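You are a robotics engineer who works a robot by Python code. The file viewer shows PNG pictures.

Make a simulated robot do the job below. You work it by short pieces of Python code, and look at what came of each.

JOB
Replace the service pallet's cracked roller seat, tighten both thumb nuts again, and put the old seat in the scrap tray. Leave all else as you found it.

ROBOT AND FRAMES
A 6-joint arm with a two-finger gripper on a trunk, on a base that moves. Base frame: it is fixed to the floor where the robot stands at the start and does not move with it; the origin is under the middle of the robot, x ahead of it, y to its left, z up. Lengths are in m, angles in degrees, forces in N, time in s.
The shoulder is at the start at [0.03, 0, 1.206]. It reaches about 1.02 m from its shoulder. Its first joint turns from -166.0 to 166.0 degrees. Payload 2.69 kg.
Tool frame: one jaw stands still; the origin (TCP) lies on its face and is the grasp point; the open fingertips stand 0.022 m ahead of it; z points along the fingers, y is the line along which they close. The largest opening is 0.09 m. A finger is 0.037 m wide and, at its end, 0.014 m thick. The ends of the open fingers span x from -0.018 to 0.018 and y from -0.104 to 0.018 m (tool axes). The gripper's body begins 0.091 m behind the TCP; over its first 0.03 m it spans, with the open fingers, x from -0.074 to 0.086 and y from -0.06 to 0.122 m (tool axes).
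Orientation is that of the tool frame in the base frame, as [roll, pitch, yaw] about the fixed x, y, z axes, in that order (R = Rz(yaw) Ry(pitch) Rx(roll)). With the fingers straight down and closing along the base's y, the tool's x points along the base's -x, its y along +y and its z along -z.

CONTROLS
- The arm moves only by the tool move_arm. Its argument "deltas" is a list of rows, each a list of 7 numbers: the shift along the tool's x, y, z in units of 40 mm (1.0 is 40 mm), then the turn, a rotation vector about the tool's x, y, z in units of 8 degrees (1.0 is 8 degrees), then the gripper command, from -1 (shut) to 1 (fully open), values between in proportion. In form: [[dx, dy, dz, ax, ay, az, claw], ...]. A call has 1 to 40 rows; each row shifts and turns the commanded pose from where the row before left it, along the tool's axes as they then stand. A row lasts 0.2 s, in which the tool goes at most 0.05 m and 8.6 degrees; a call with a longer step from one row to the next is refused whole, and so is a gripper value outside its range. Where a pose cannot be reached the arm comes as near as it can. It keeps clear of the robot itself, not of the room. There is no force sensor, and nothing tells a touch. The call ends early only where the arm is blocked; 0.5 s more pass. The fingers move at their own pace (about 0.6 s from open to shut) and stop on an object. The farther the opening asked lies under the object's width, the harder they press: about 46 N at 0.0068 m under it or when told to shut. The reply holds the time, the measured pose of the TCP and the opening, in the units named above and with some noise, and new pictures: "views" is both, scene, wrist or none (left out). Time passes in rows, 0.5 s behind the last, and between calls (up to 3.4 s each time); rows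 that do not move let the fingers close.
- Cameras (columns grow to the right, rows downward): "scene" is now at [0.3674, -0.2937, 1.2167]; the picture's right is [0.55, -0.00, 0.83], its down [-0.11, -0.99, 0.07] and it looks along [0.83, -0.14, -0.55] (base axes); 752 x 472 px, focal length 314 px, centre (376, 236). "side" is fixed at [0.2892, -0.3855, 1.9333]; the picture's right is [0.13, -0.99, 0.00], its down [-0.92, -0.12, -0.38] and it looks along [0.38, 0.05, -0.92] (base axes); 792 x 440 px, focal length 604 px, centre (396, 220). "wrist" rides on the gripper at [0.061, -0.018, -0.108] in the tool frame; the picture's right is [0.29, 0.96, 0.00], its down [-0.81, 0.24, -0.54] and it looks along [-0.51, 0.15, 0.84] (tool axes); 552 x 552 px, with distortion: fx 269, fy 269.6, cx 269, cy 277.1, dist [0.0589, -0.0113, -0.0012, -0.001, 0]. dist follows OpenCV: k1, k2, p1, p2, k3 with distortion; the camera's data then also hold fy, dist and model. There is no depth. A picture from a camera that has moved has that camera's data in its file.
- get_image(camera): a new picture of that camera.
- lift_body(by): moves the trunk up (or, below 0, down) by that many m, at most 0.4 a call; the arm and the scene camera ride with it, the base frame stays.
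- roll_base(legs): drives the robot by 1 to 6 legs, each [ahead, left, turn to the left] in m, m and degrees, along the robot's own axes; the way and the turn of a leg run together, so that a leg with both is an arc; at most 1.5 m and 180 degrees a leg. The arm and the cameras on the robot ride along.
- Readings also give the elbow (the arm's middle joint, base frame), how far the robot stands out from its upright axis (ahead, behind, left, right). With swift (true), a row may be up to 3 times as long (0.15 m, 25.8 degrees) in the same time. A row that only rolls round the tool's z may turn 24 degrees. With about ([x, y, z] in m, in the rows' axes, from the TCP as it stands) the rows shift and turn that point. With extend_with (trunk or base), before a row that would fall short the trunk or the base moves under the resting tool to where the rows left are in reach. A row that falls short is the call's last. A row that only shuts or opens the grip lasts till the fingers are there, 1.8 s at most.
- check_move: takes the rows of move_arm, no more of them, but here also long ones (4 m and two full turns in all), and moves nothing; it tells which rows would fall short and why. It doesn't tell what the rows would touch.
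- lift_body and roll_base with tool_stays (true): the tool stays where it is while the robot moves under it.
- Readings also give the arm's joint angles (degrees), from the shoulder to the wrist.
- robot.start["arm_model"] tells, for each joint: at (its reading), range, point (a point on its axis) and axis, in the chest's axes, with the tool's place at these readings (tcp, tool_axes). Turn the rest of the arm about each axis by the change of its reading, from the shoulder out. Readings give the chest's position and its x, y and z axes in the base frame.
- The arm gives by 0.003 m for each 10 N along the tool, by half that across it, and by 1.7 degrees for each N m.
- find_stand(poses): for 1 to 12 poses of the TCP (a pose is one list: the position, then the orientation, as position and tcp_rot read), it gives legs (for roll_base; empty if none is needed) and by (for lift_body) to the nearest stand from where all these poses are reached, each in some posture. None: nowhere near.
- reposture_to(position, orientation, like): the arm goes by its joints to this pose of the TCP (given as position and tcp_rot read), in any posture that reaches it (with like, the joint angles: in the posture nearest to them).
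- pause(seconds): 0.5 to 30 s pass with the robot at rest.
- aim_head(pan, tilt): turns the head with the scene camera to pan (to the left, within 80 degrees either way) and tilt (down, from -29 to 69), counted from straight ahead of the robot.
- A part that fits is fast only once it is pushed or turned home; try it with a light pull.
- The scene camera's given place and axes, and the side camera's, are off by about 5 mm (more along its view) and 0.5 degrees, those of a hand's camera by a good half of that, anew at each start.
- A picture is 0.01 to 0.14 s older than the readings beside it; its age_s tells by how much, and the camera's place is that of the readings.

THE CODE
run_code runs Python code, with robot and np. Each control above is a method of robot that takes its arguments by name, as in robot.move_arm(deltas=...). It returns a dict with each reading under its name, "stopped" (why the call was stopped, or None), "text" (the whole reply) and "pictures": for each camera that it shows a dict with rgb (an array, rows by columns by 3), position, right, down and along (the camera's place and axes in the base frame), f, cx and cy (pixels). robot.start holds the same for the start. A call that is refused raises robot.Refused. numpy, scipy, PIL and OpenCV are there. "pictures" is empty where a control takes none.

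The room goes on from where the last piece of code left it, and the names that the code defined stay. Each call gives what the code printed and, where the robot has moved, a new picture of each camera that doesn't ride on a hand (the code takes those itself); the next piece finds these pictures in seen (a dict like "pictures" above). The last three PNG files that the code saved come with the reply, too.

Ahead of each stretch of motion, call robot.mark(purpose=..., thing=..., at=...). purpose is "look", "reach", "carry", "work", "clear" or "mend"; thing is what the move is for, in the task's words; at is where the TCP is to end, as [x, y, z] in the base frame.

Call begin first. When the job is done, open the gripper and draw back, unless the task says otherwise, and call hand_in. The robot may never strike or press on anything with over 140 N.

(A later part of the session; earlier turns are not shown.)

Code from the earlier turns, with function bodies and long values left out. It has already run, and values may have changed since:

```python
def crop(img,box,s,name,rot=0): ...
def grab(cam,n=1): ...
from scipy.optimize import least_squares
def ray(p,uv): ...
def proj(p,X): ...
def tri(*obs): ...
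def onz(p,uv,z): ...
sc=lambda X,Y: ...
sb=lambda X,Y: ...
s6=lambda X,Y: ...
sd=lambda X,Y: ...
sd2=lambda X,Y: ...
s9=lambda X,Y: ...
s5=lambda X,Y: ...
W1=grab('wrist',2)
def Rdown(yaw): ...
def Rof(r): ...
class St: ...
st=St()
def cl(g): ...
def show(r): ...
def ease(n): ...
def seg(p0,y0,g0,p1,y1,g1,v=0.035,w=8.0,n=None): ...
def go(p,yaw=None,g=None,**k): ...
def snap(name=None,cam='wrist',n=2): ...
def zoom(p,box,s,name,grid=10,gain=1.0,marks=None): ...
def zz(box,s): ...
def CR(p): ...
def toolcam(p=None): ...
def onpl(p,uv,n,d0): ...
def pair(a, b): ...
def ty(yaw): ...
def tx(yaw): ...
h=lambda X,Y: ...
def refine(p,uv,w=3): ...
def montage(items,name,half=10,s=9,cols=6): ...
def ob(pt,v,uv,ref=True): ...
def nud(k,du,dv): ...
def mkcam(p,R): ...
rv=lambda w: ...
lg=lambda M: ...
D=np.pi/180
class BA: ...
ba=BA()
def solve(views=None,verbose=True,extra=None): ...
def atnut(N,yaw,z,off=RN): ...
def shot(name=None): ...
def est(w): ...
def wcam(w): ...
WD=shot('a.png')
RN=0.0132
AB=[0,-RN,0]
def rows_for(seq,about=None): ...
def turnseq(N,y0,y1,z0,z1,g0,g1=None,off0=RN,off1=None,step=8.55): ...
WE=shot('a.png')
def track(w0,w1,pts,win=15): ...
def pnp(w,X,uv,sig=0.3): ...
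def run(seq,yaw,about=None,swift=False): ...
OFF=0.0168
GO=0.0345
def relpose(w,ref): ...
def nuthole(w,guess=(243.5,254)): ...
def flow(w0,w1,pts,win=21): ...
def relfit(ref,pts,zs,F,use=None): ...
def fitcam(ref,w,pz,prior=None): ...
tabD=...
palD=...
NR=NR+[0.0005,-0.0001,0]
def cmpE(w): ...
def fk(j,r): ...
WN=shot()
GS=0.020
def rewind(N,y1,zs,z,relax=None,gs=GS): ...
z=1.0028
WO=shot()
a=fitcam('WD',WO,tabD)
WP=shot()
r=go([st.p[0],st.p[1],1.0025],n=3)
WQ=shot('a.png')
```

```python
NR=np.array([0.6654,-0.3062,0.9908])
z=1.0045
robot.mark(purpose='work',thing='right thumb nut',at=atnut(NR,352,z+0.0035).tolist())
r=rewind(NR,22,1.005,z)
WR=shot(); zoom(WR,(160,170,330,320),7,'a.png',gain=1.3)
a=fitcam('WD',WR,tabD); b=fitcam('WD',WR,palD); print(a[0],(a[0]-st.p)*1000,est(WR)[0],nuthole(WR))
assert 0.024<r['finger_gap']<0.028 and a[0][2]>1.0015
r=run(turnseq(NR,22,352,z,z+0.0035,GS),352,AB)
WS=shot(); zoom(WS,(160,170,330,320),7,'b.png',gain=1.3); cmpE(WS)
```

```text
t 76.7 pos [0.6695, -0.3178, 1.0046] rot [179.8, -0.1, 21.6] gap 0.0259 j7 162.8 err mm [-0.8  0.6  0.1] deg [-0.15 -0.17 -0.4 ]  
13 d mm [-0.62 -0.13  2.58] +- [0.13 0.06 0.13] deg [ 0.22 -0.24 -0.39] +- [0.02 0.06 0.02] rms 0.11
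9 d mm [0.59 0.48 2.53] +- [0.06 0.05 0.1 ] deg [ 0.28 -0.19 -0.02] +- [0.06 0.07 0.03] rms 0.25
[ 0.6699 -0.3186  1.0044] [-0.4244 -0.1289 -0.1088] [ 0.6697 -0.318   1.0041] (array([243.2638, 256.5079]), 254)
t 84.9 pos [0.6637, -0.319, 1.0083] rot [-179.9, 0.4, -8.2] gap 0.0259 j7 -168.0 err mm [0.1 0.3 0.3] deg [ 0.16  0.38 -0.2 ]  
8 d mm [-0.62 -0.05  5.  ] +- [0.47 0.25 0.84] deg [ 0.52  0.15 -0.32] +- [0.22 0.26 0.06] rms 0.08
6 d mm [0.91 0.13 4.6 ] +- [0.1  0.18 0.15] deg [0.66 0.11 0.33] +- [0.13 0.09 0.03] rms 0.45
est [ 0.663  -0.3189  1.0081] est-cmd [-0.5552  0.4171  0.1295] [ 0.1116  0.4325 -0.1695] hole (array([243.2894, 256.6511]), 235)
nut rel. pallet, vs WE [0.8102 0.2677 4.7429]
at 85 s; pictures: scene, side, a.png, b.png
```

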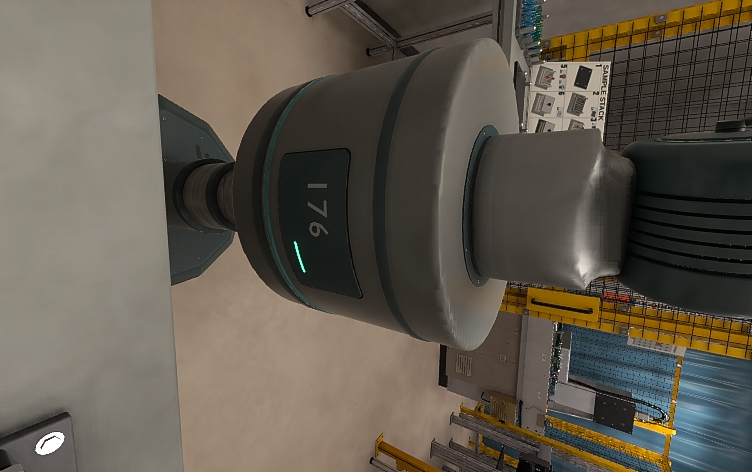

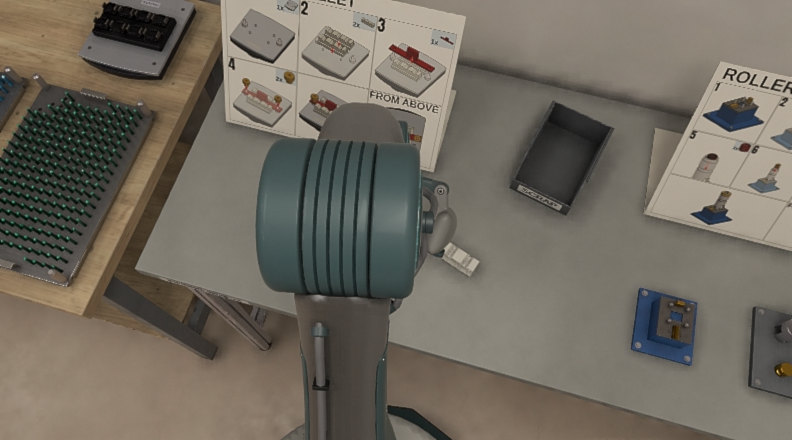

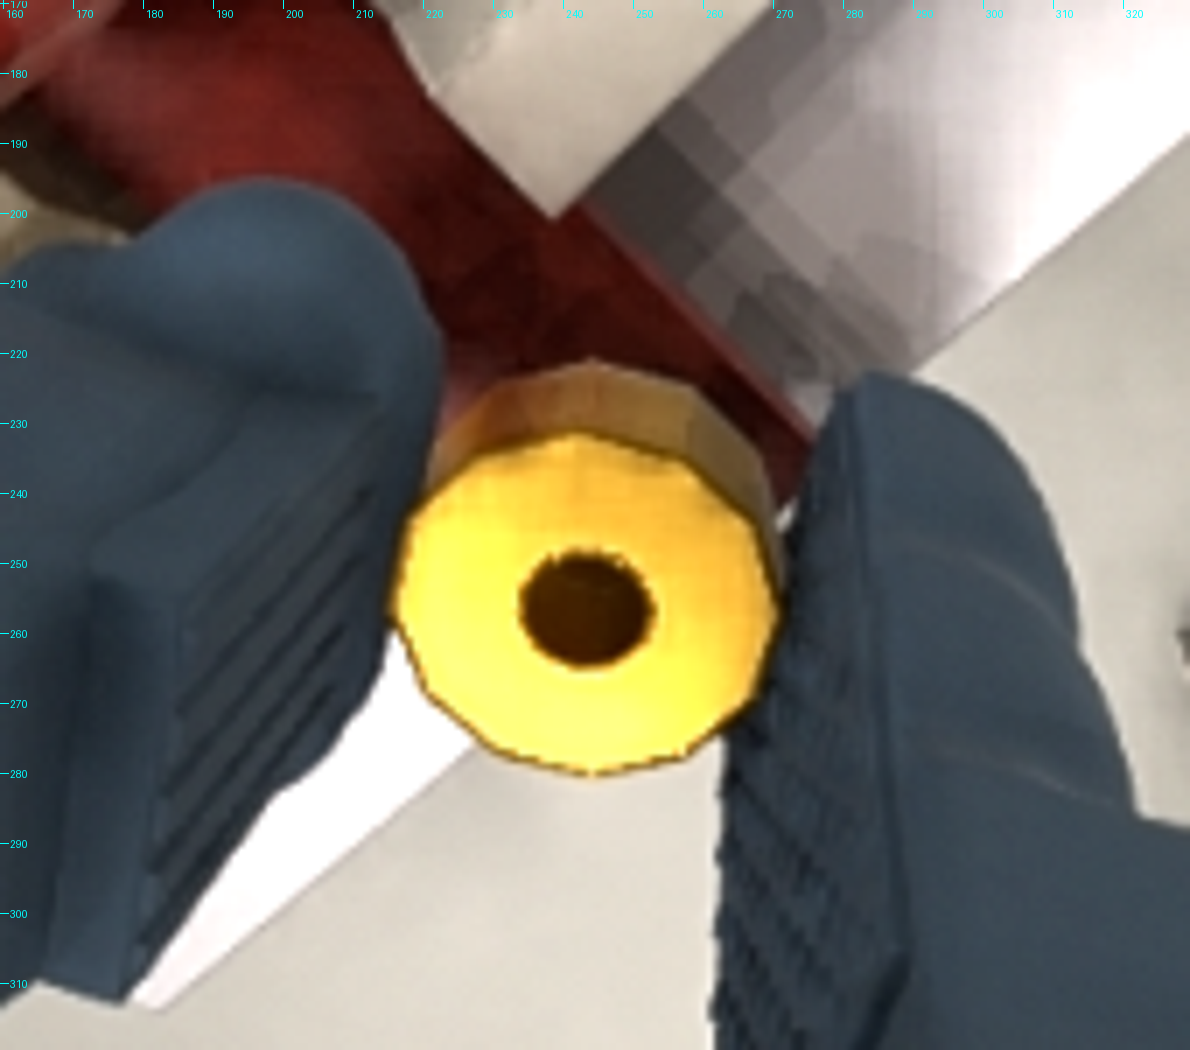

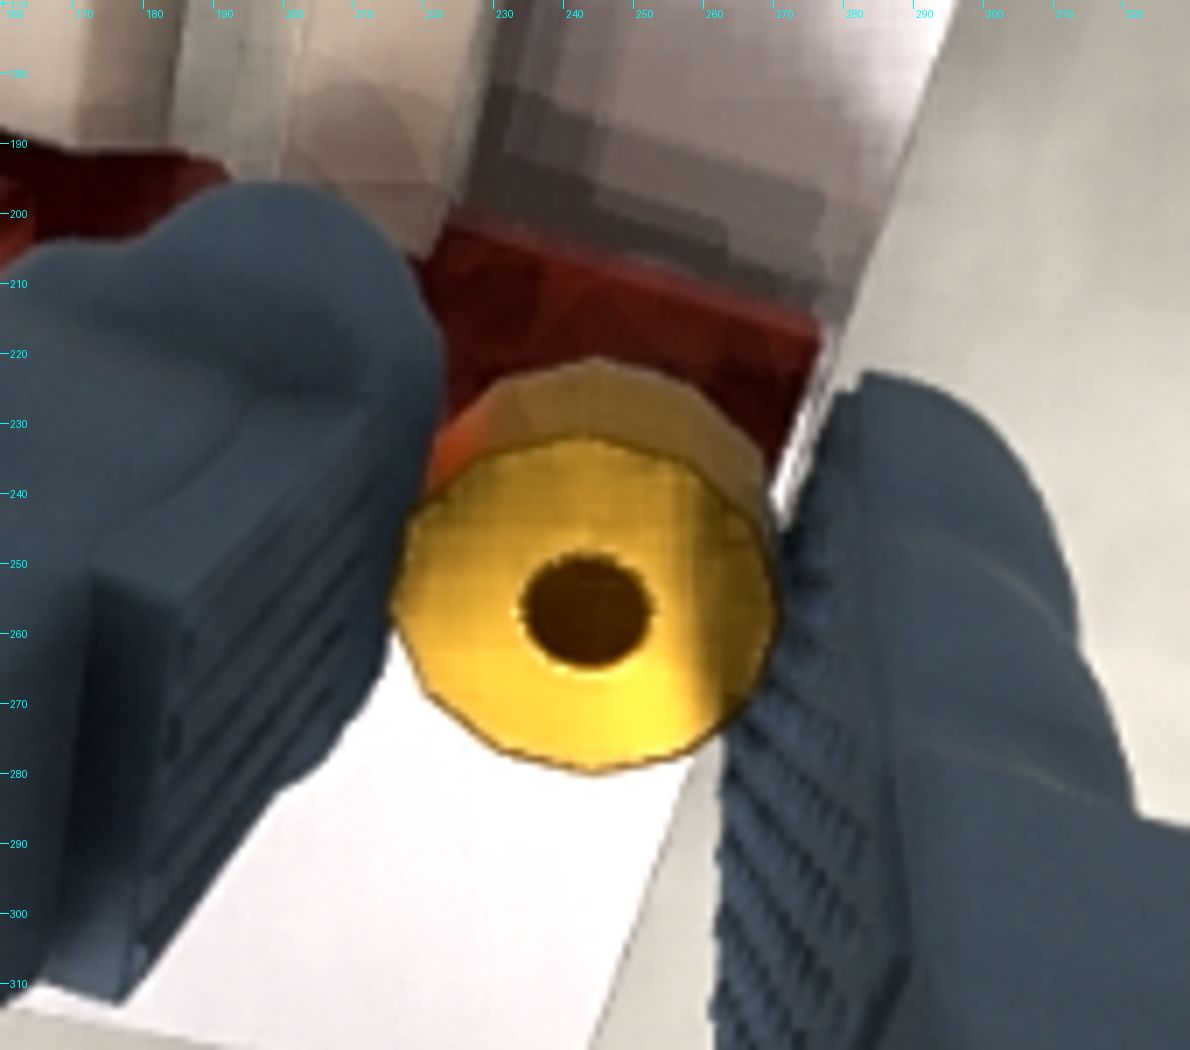

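```python
zoom(WD,(320,235,400,315),10,'a.png',gain=1.4); zoom(WE,(350,170,430,250),10,'b.png',gain=1.4)
for z_ in (0.896,0.898,0.900):
    print(z_,[proj(ba.cam[v],[*ba.X[n][:2],z_]).round(1) for v in('WD','WE') for n in ('new_fl','new_nl')])
zoom(W1,(380,305,460,385),10,'c.png',gain=1.2)
```

```text
0.896 [array([356.3, 249.2]), array([332.6, 257.8]), array([382.3, 188.9]), array([361.2, 210.8])]
0.898 [array([356.9, 250.2]), array([333.1, 258.9]), array([383.2, 189.6]), array([361.9, 211.6])]
0.9 [array([357.6, 251.2]), array([333.6, 260. ]), array([384.1, 190.3]), array([362.7, 212.5])]
at 85 s; pictures: a.png, b.png, c.png
```

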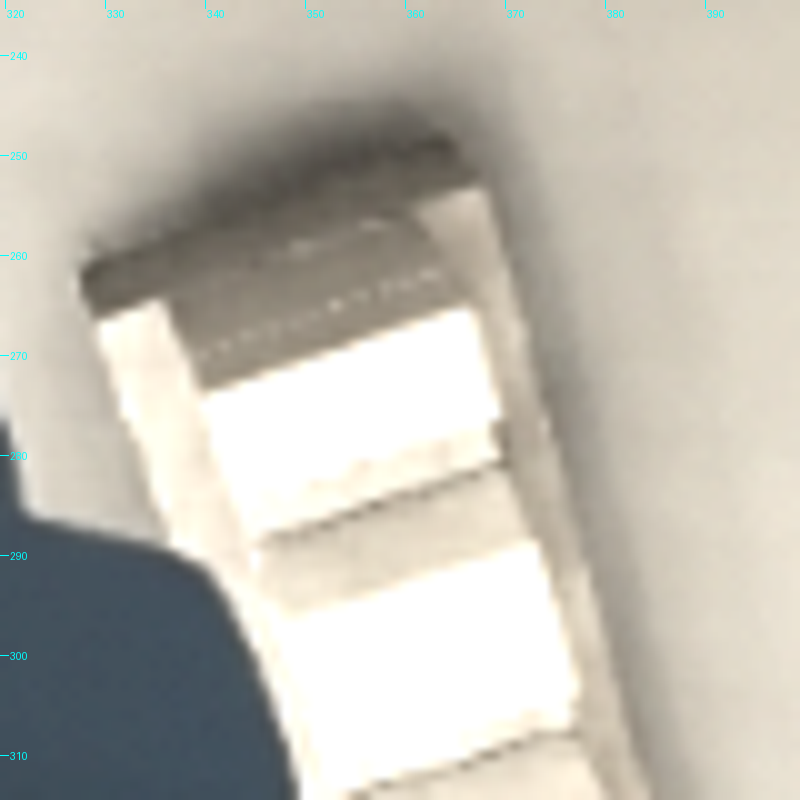

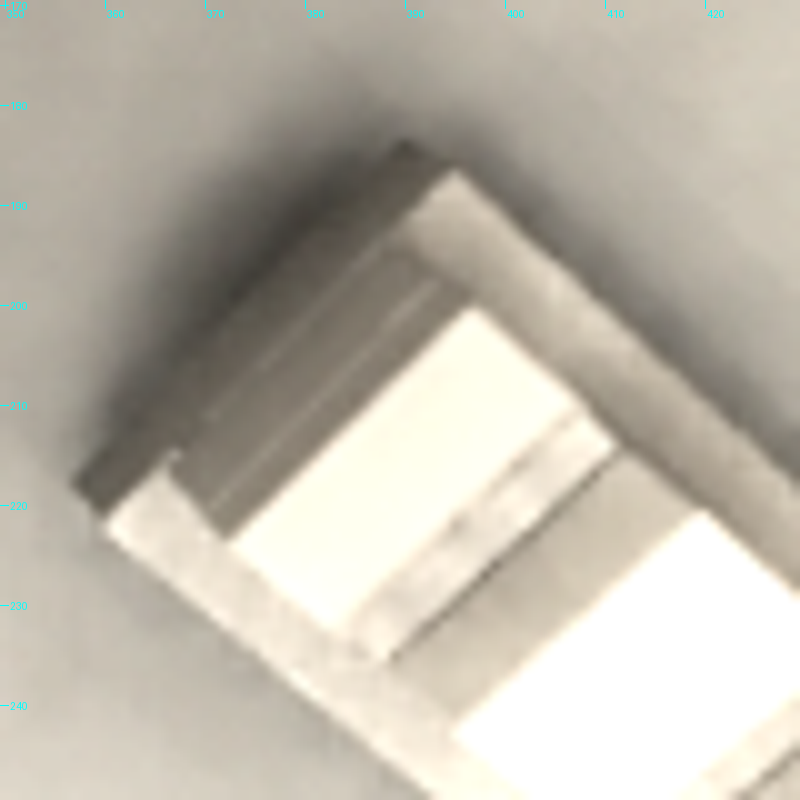

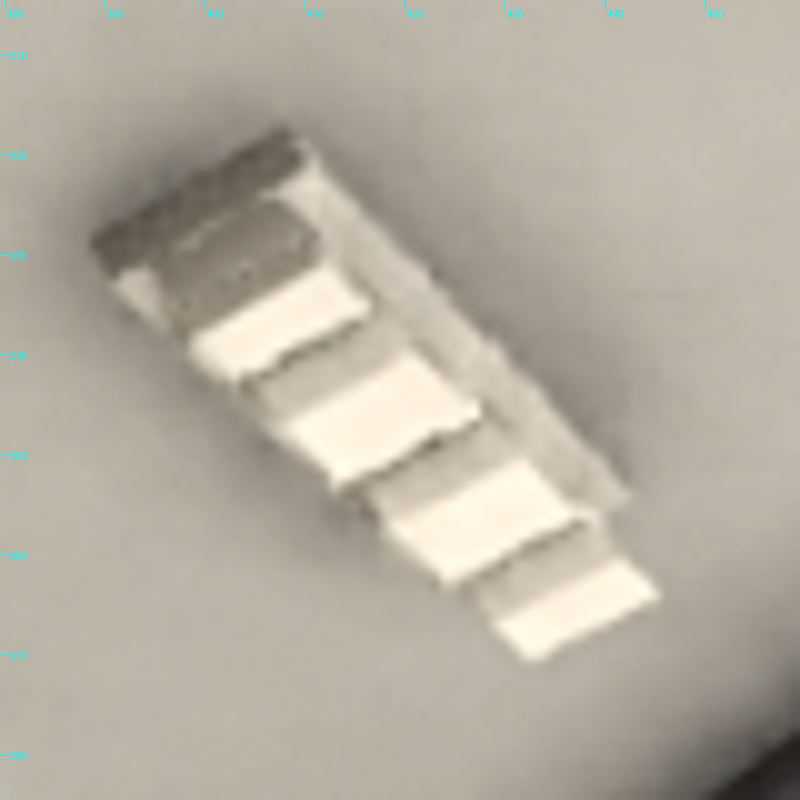

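```python
def path(wps,v=0.035,w=8.0):
    # wps: (p,yaw,g[,vmax]); eased at the two ends only
    pts=[(st.p,st.yaw,st.g)]+[(np.array(a[0],float),a[1],a[2]) for a in wps]
    T_=[0]
    for i,a in enumerate(wps):
        vv=a[3] if len(a)>3 else v
        T_.append(T_[-1]+max(np.linalg.norm(pts[i+1][0]-pts[i][0])/vv,abs(pts[i+1][1]-pts[i][1])/w,1.0))
    n=2
    while np.diff(np.r_[0,ease(n)]).max()*T_[-1]>1.0: n+=1
    ts=ease(n)*T_[-1]; A=np.array([[*a[0],a[1],a[2]] for a in pts])
    B=np.stack([np.interp(ts,T_,A[:,k]) for k in range(5)],1)
    return [(b[:3],Rdown(b[3]),b[4]) for b in B]
ZT=0.8987
PR=np.array([0.735,-0.425,ZT+0.024]); YPR=330
robot.mark(purpose='carry',thing='right thumb nut',at=atnut(PR,YPR,0.9305).tolist())
r=go(st.p+[0,0,0.025],v=0.008)
WU=shot('a.png'); zoom(WU,(160,150,330,300),7,'b.png',gain=1.3); p,R=est(WU); print((p-st.p)*1000,lg(R@st.R.T)/D,nuthole(WU))
```

```text
t 86.3 pos [0.663, -0.3187, 1.0329] rot [-179.9, 0.3, -8.4] gap 0.0259 j7 -167.7 err mm [-0.6  0.6 -0.1] deg [ 0.14  0.28 -0.4 ]  
[-0.3769  0.7507  0.035 ] [ 0.1186  0.3233 -0.4401] (array([243.3291, 256.6538]), 234)
at 86 s; pictures: scene, side, a.png, b.png
```

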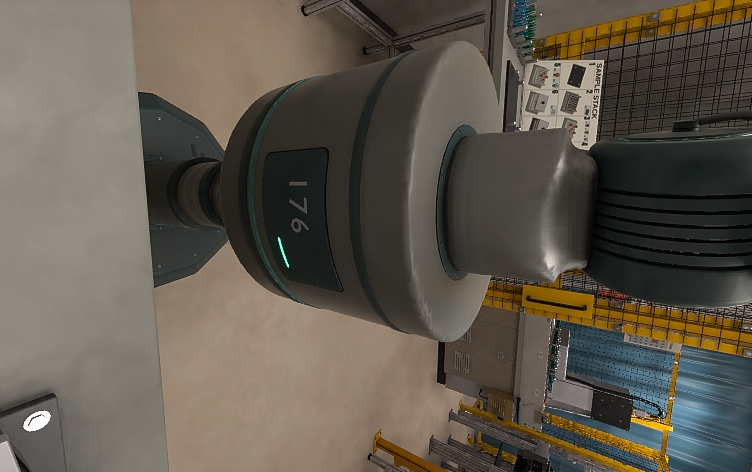

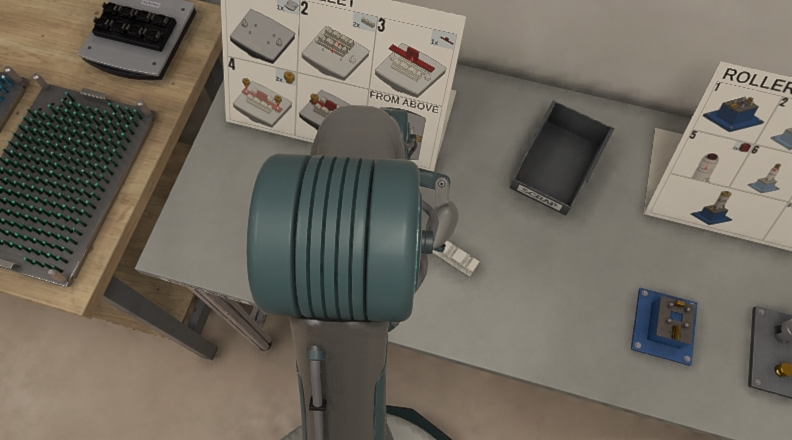

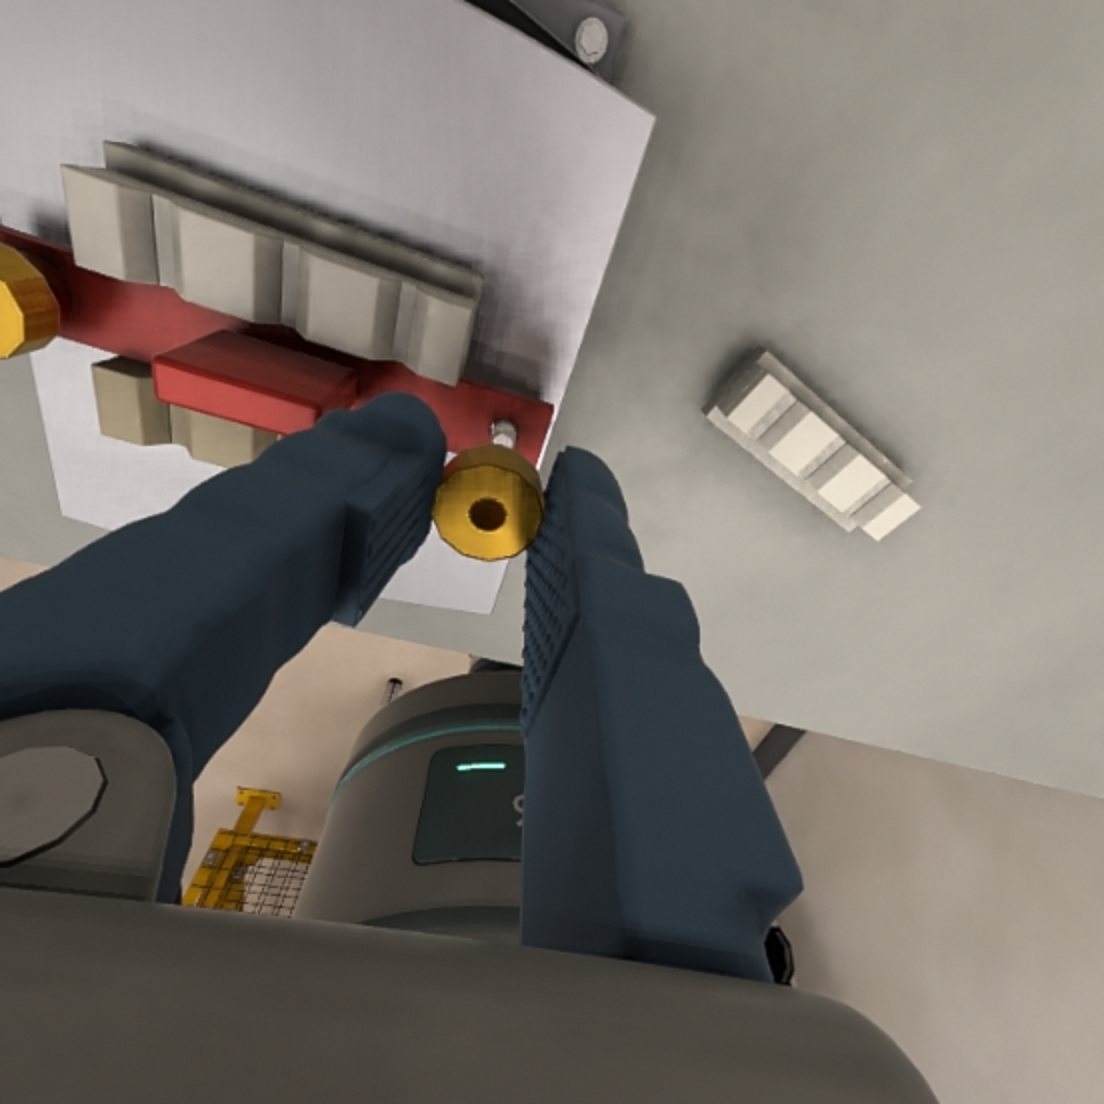

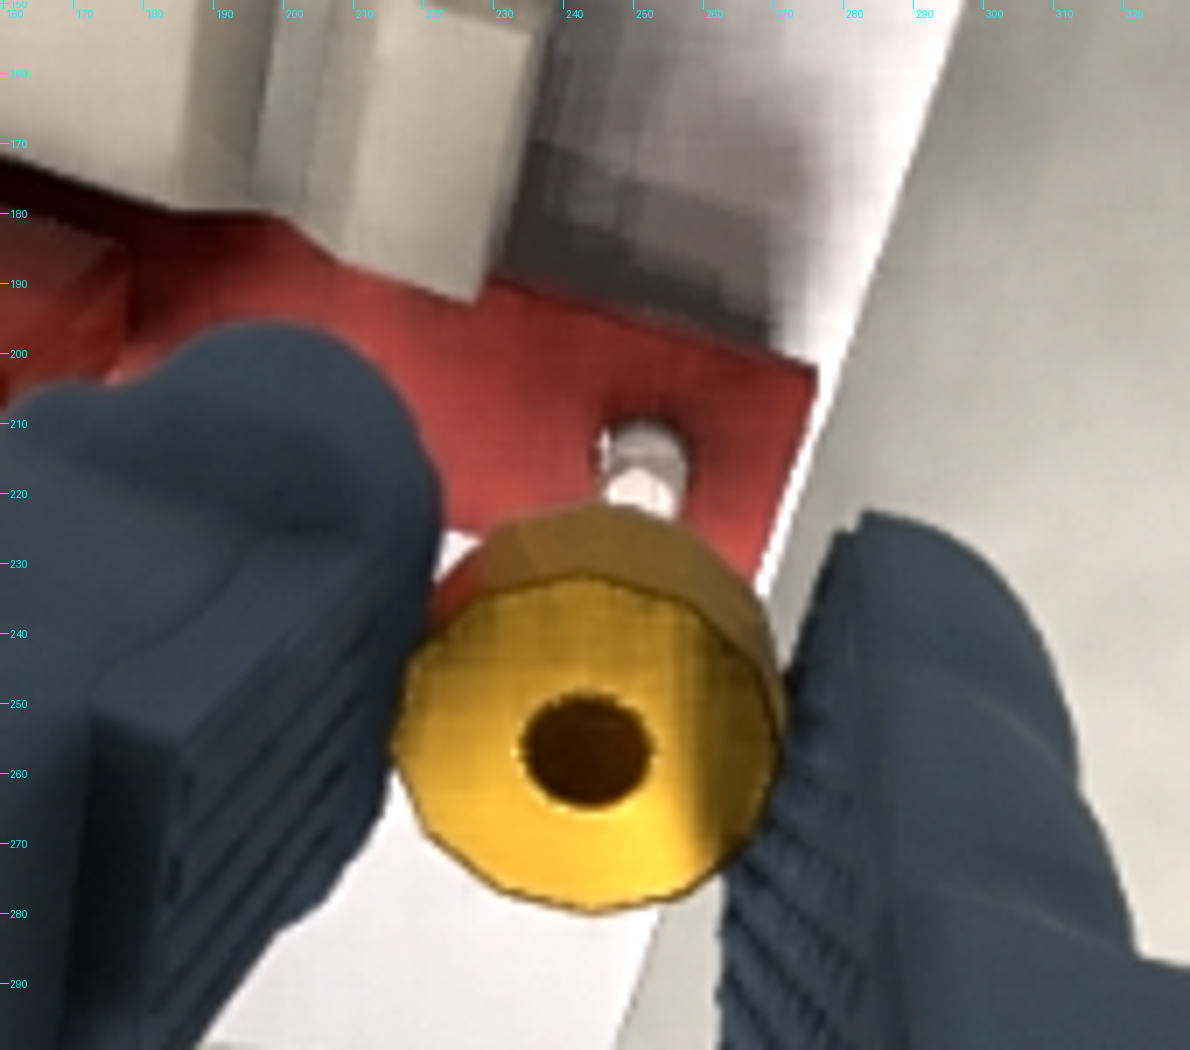

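```python
q=atnut(PR,YPR,0.9300)
s=path([(q*[1,1,0]+[-0.015,0.03,1.015],YPR+4,GS),(q+[0,0,0.04],YPR,GS),(q+[0,0,0.012],YPR,GS,0.018),(q,YPR,GS,0.005)])
print(len(s),robot.check_move(deltas=rows_for(s))['text'])
r=run(s,YPR)
WV=shot('a.png'); p,R=est(WV); print(p,(p-st.p)*1000,lg(R@st.R.T)/D,nuthole(WV)); zoom(WV,(160,170,330,320),7,'b.png',gain=1.3)
```

```text
11 every row is in reach
t 88.7 pos [0.7276, -0.4368, 0.9304] rot [-179.9, 0.1, -30.4] gap 0.0259 j7 -159.8 err mm [-1.  -0.7  0.4] deg [ 0.14  0.04 -0.4 ]  
[ 0.7267 -0.4365  0.9309] [-1.8755 -0.4547  0.8557] [ 0.2134 -0.0613 -0.3674] (array([243.428 , 256.8971]), 243)
at 89 s; pictures: scene, side, a.png, b.png
```

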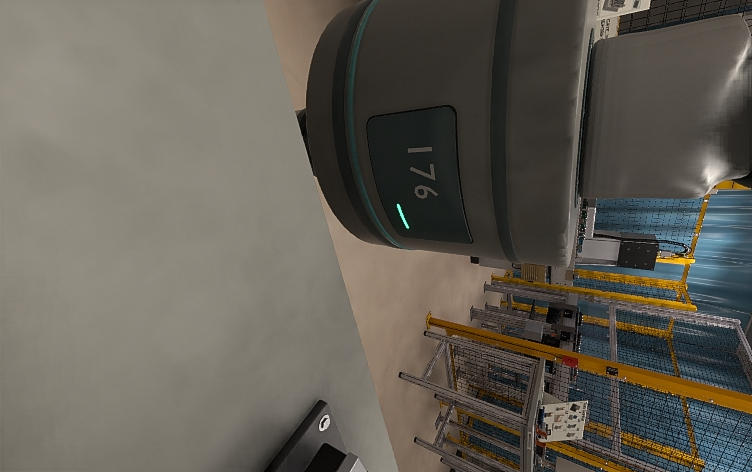

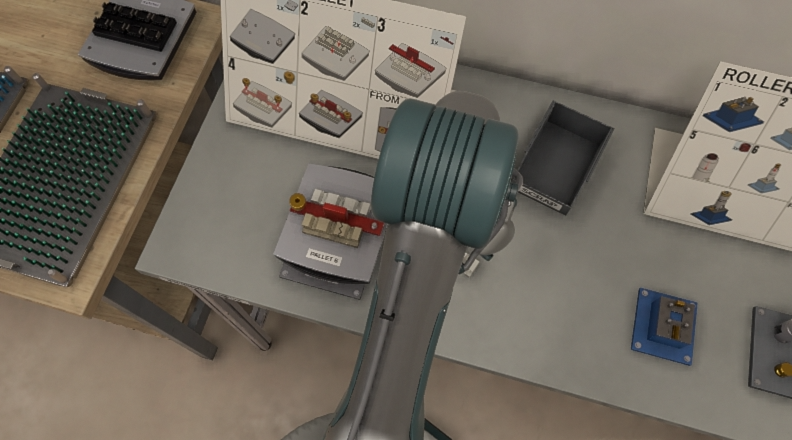

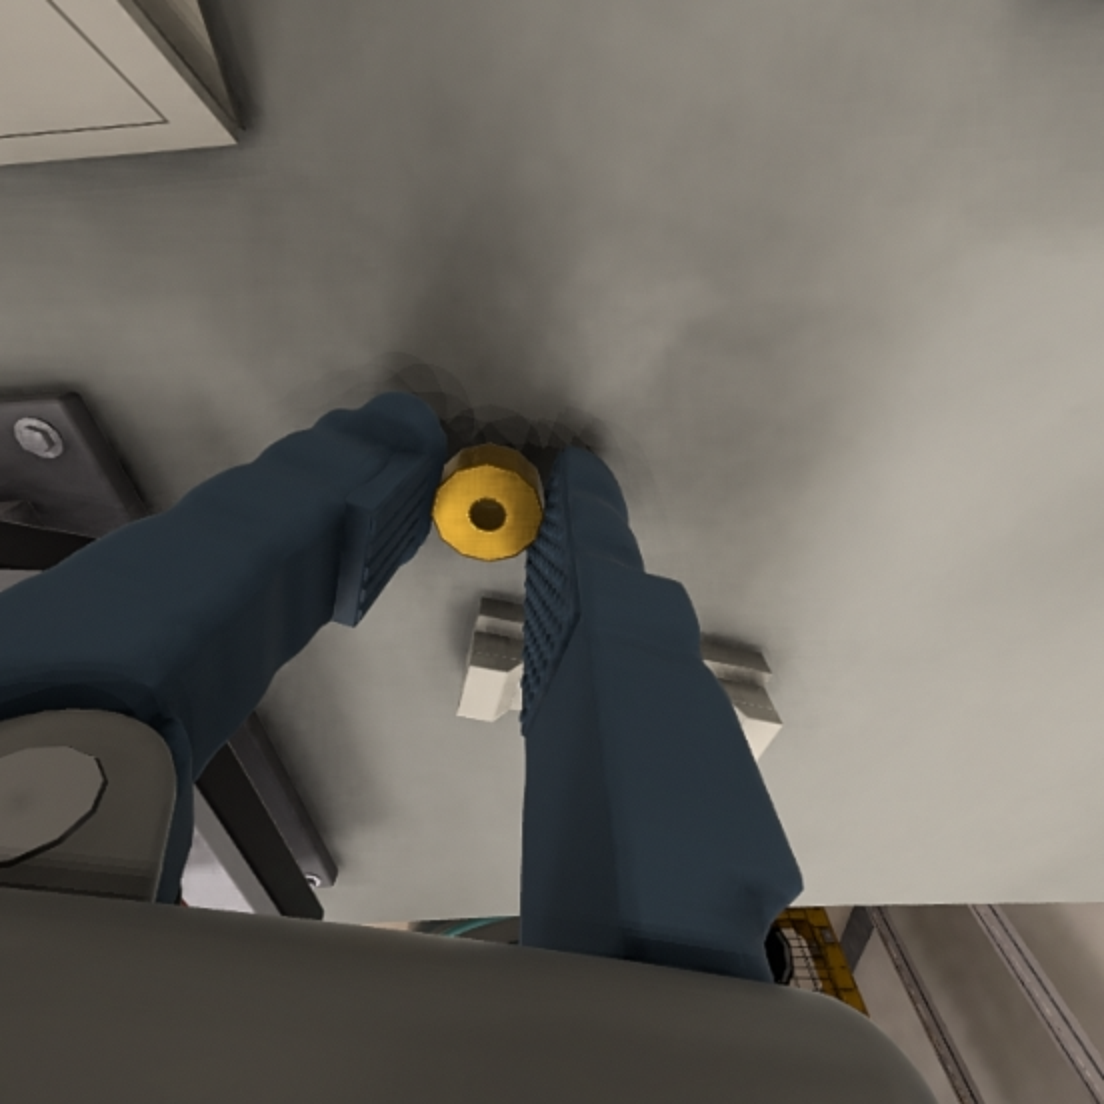

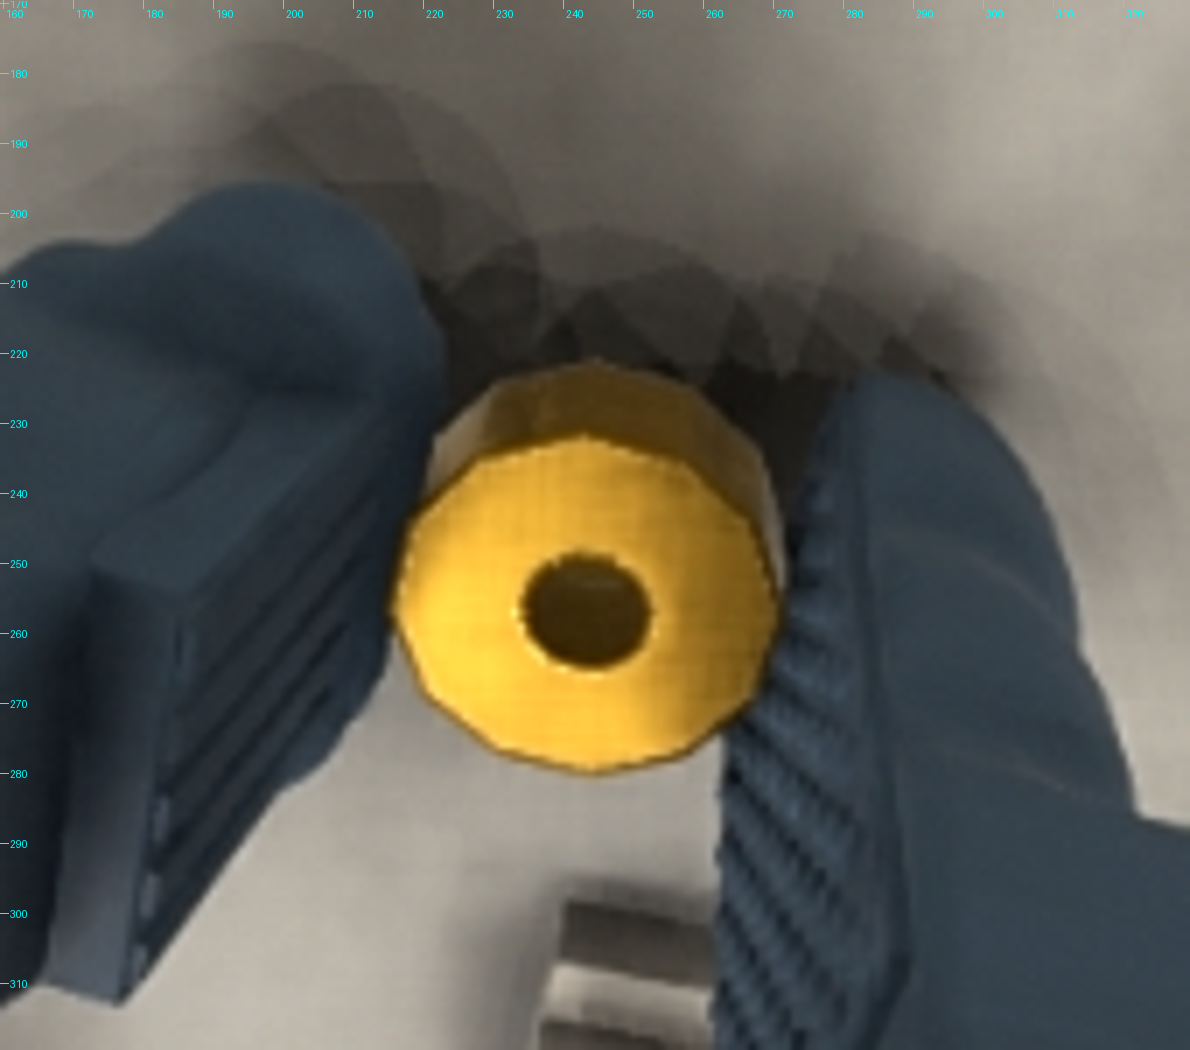

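```python
PRcmd=st.p.copy(); pV,RV=est(WV); PRact=pV+RV@np.array([0,-0.013,0.008]); print(PRact)
robot.mark(purpose='clear',thing='right thumb nut',at=(st.p+[0,0,0.04]).tolist())
p0=st.p.copy(); Rr=st.R
s=[(p0,Rr,GO),(p0+0.003*ty(YPR),Rr,GO),(p0+0.0035*ty(YPR)+[0,0,0.012],Rr,GO),(p0+0.0035*ty(YPR)+[0,0,0.035],Rr,GO)]
r=run(s,YPR); WW=shot('a.png')
NL=np.array([0.6862,-0.1716,0.9908]); YL0=36
q=atnut(NL,YL0,1.030,0.0175)
robot.mark(purpose='reach',thing='left thumb nut',at=q.tolist())
s=path([(st.p*[1,1,0]+[-0.005,0.02,1.045],YPR-60,GO),(q+[0,-0.02,0.025],YL0+25,GO),(q,YL0,GO)],v=0.03,w=16)
print(len(s),robot.check_move(deltas=rows_for(s))['text'])
r=run(s,YL0,swift=True)
WX=shot('b.png'); p,R=est(WX); print(p,(p-st.p)*1000,lg(R@st.R.T)/D); zoom(WX,(160,170,330,320),7,'c.png',gain=1.3,marks=proj(wcam(WX),NL))
```

```text
[ 0.7333 -0.4253  0.9229]
t 90.2 pos [0.7255, -0.4392, 0.9623] rot [-179.9, 0.1, -30.4] gap 0.0343 j7 -160.0 err mm [-1.3 -0.1 -2.7] deg [ 0.14  0.04 -0.4 ]  
21 every row is in reach
t 95.6 pos [0.6972, -0.1857, 1.0297] rot [179.9, 0.0, 35.6] gap 0.0343 j7 163.8 err mm [ 0.7  0.1 -0.3] deg [-0.08 -0.06 -0.4 ]  
[ 0.6973 -0.1856  1.0307] [0.8179 0.1139 0.7448] [-0.1545 -0.0252 -0.507 ]
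at 96 s; pictures: scene, side, a.png, b.png, c.png
```

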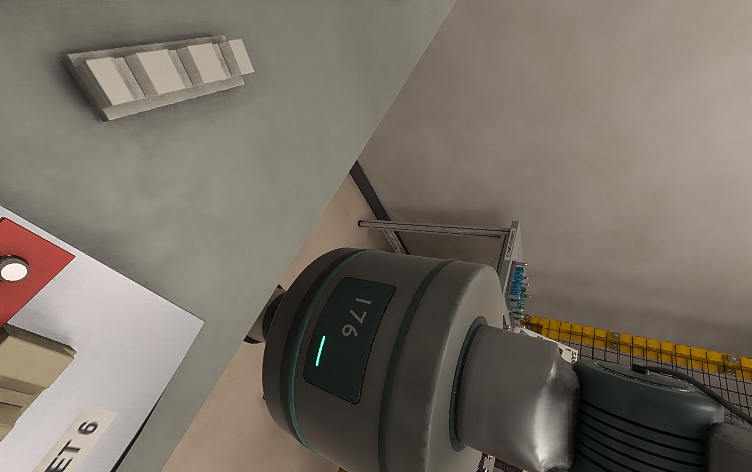

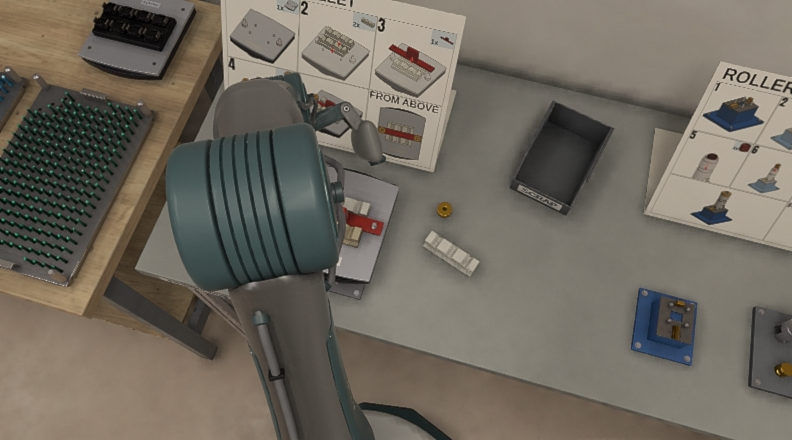

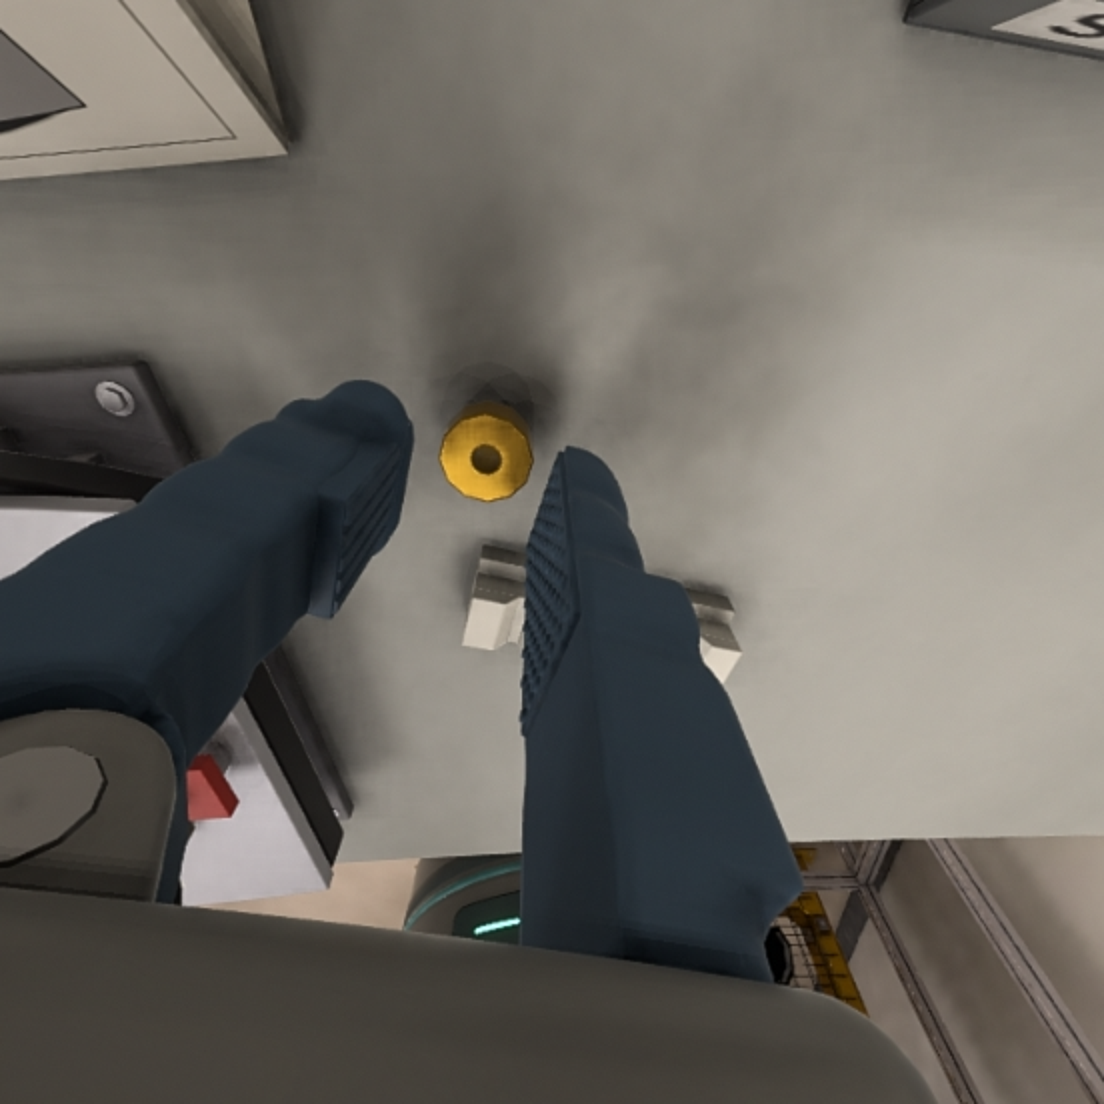

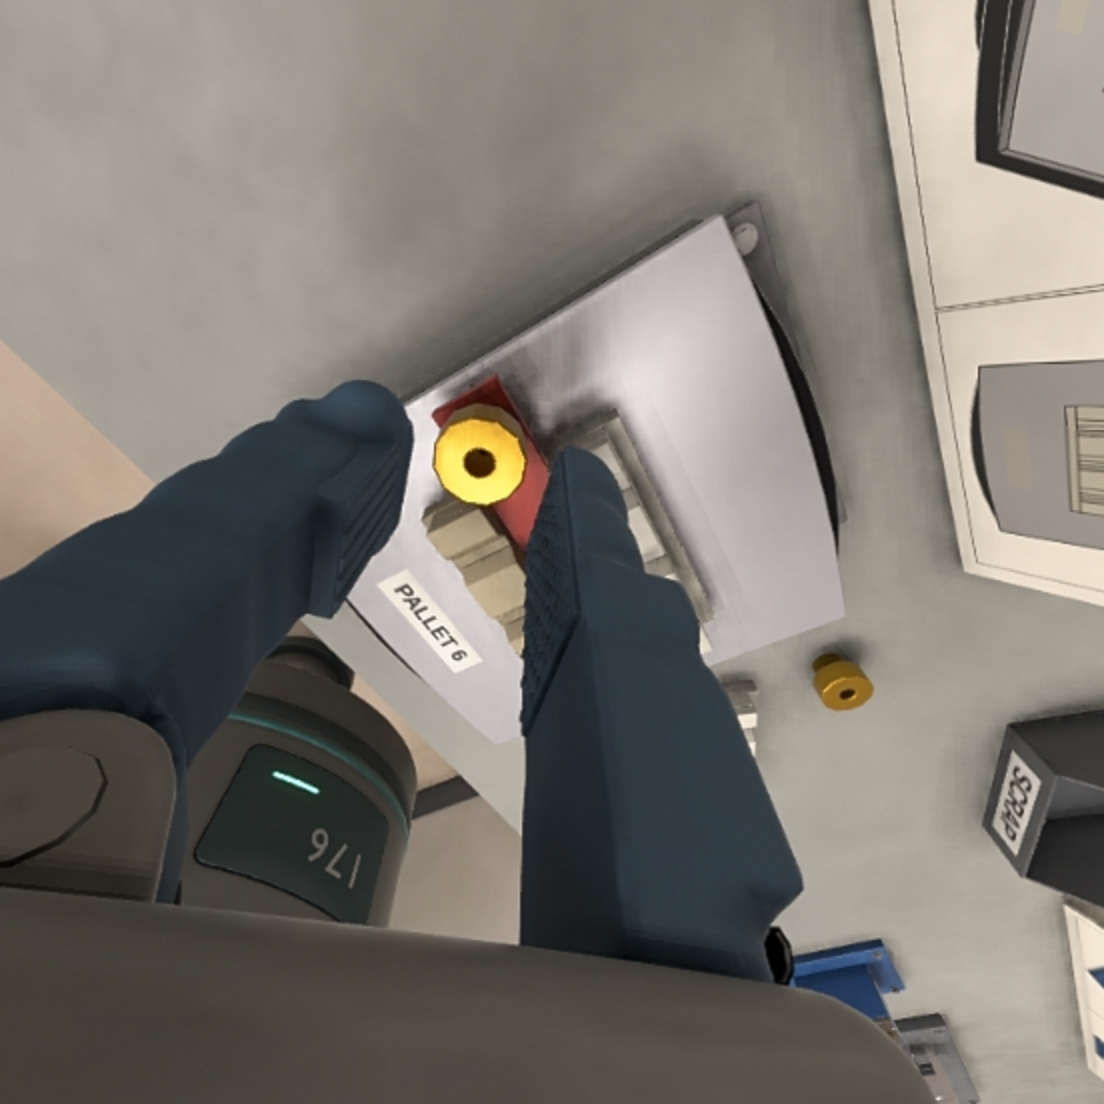

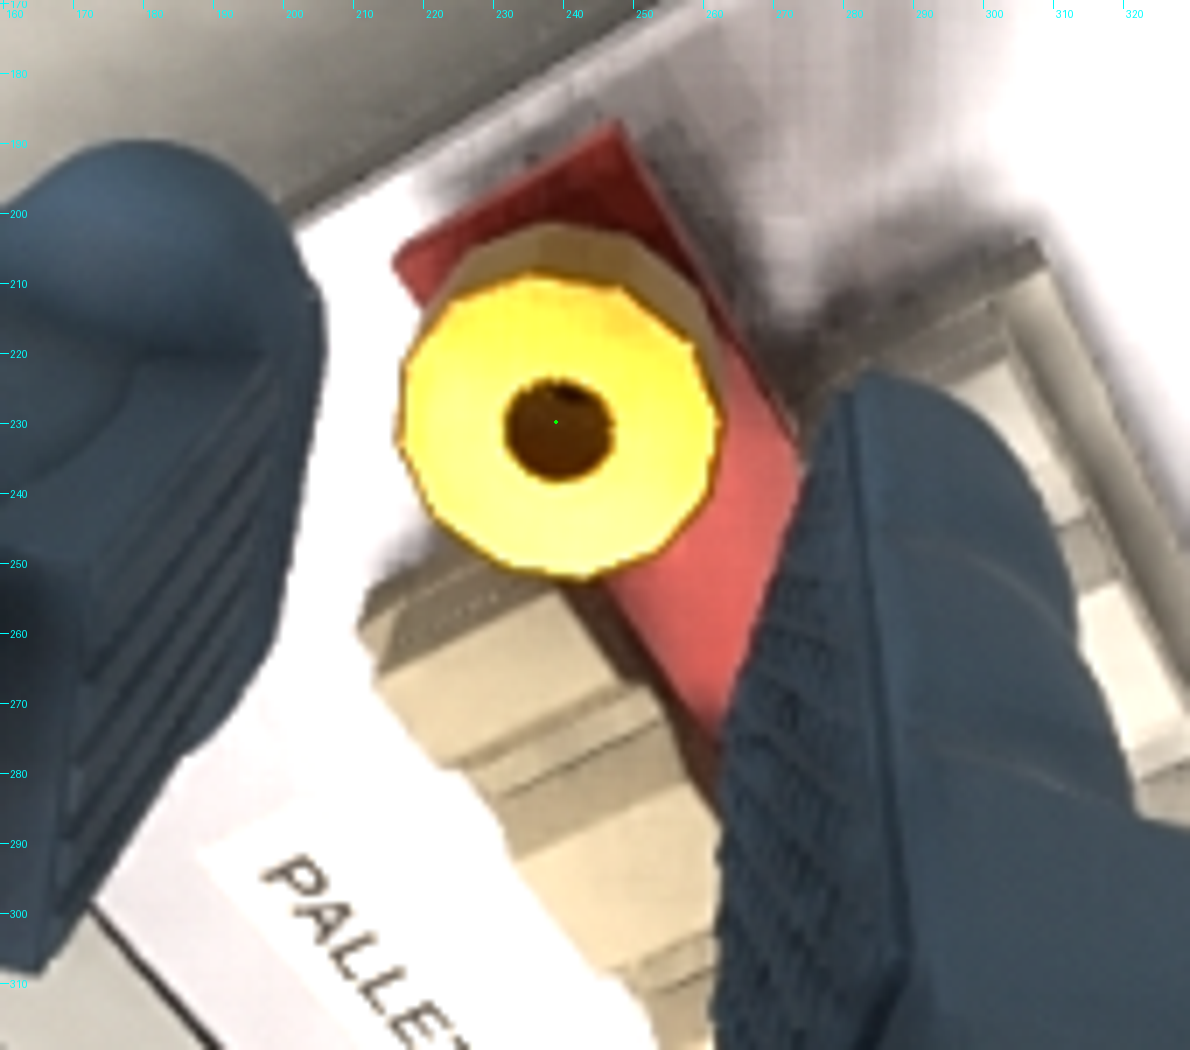

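```python
uv=nuthole(WX,(239.3,231))[0]; NL=onz(wcam(WX),uv,0.9908); print(uv,NL,np.linalg.norm(NL-NR))
def facet(w,z,guess):
    c=wcam(w); C=onz(c,nuthole(w,guess)[0],z); a=w['rgb'].astype(np.float32)
    yel=np.clip(a[...,1]-a[...,2],0,None)
    from scipy.ndimage import map_coordinates as mc
    th=np.arange(0,360,2.0); rs=np.arange(0.0115,0.0148,0.0001); out=[]
    for t in th:
        X=C+np.outer(rs,[np.cos(t*D),np.sin(t*D),0]); u=proj(c,X); val=mc(a[...,0]+a[...,1]-2*a[...,2],[u[:,1],u[:,0]],order=1)
        gq=-np.gradient(val); gq=np.clip(gq-0.5*gq.max(),0,None); out.append((gq@rs)/(gq.sum()+1e-9))
    out=np.array(out); A=np.stack([np.ones_like(th)]+[f(k*th*D) for k in(1,2,12) for f in(np.cos,np.sin)],1)
    x=least_squares(lambda x:(A@x-out)*1e4,np.r_[0.013,np.zeros(6)],loss='soft_l1').x
    return (np.degrees(np.arctan2(x[6],x[5]))/12+15)%30,x[0],np.hypot(x[5],x[6])
print('flat normals mod 30:',facet(WX,0.9908,(239.3,231)),'check WR (21.6):',facet(WR,0.9963,(243.3,256.5)),'WW (29.6):',facet(WW,0.9227,(243,229)))
st.p=st.p+[0.0007,0.0001,0.0004]
YL0=44; z=1.0012
robot.mark(purpose='reach',thing='left thumb nut',at=atnut(NL,YL0,z).tolist())
s=[(atnut(NL,40,1.024,0.0172),Rdown(40),GO),(atnut(NL,44,1.015,0.017),Rdown(44),GO),(atnut(NL,44,1.007,0.0165),Rdown(44),GO),(atnut(NL,44,1.003,0.016),Rdown(44),GO),(atnut(NL,44,z,0.0145),Rdown(44),GO),(atnut(NL,44,z,0.013),Rdown(44),0.030),(atnut(NL,44,z,0.013),Rdown(44),0.030)]
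r=run(s,44)
WY=shot('a.png'); p,R=est(WY); print(p,(p-st.p)*1000,lg(R@st.R.T)/D,nuthole(WY)); zoom(WY,(160,170,330,320),7,'c.png',gain=1.3,marks=proj(wcam(WY),NL))
```

```text
[239.3333 231.    ] [ 0.6859 -0.1723  0.9908] 0.13544072006113578
flat normals mod 30: (np.float64(11.822983824753576), np.float64(0.01328469233880019), np.float64(0.00014324897258236638)) check WR (21.6): (np.float64(21.937158045471946), np.float64(0.013033699256989635), np.float64(0.00017292138841494935)) WW (29.6): (np.float64(29.95011814597212), np.float64(0.013250141444547595), np.float64(0.00016342275499886026))
t 97.0 pos [0.6956, -0.1819, 0.9994] rot [179.9, -0.1, 43.5] gap 0.0297 j7 156.1 err mm [ 0.7 -0.2 -1.8] deg [-0.   -0.14 -0.5 ]  
[ 0.6954 -0.182   0.9998] [ 0.5055 -0.3159 -1.441 ] [-0.0541 -0.0934 -0.5215] (array([242.9923, 254.2692]), 260)
at 97 s; pictures: scene, side, a.png, c.png
```

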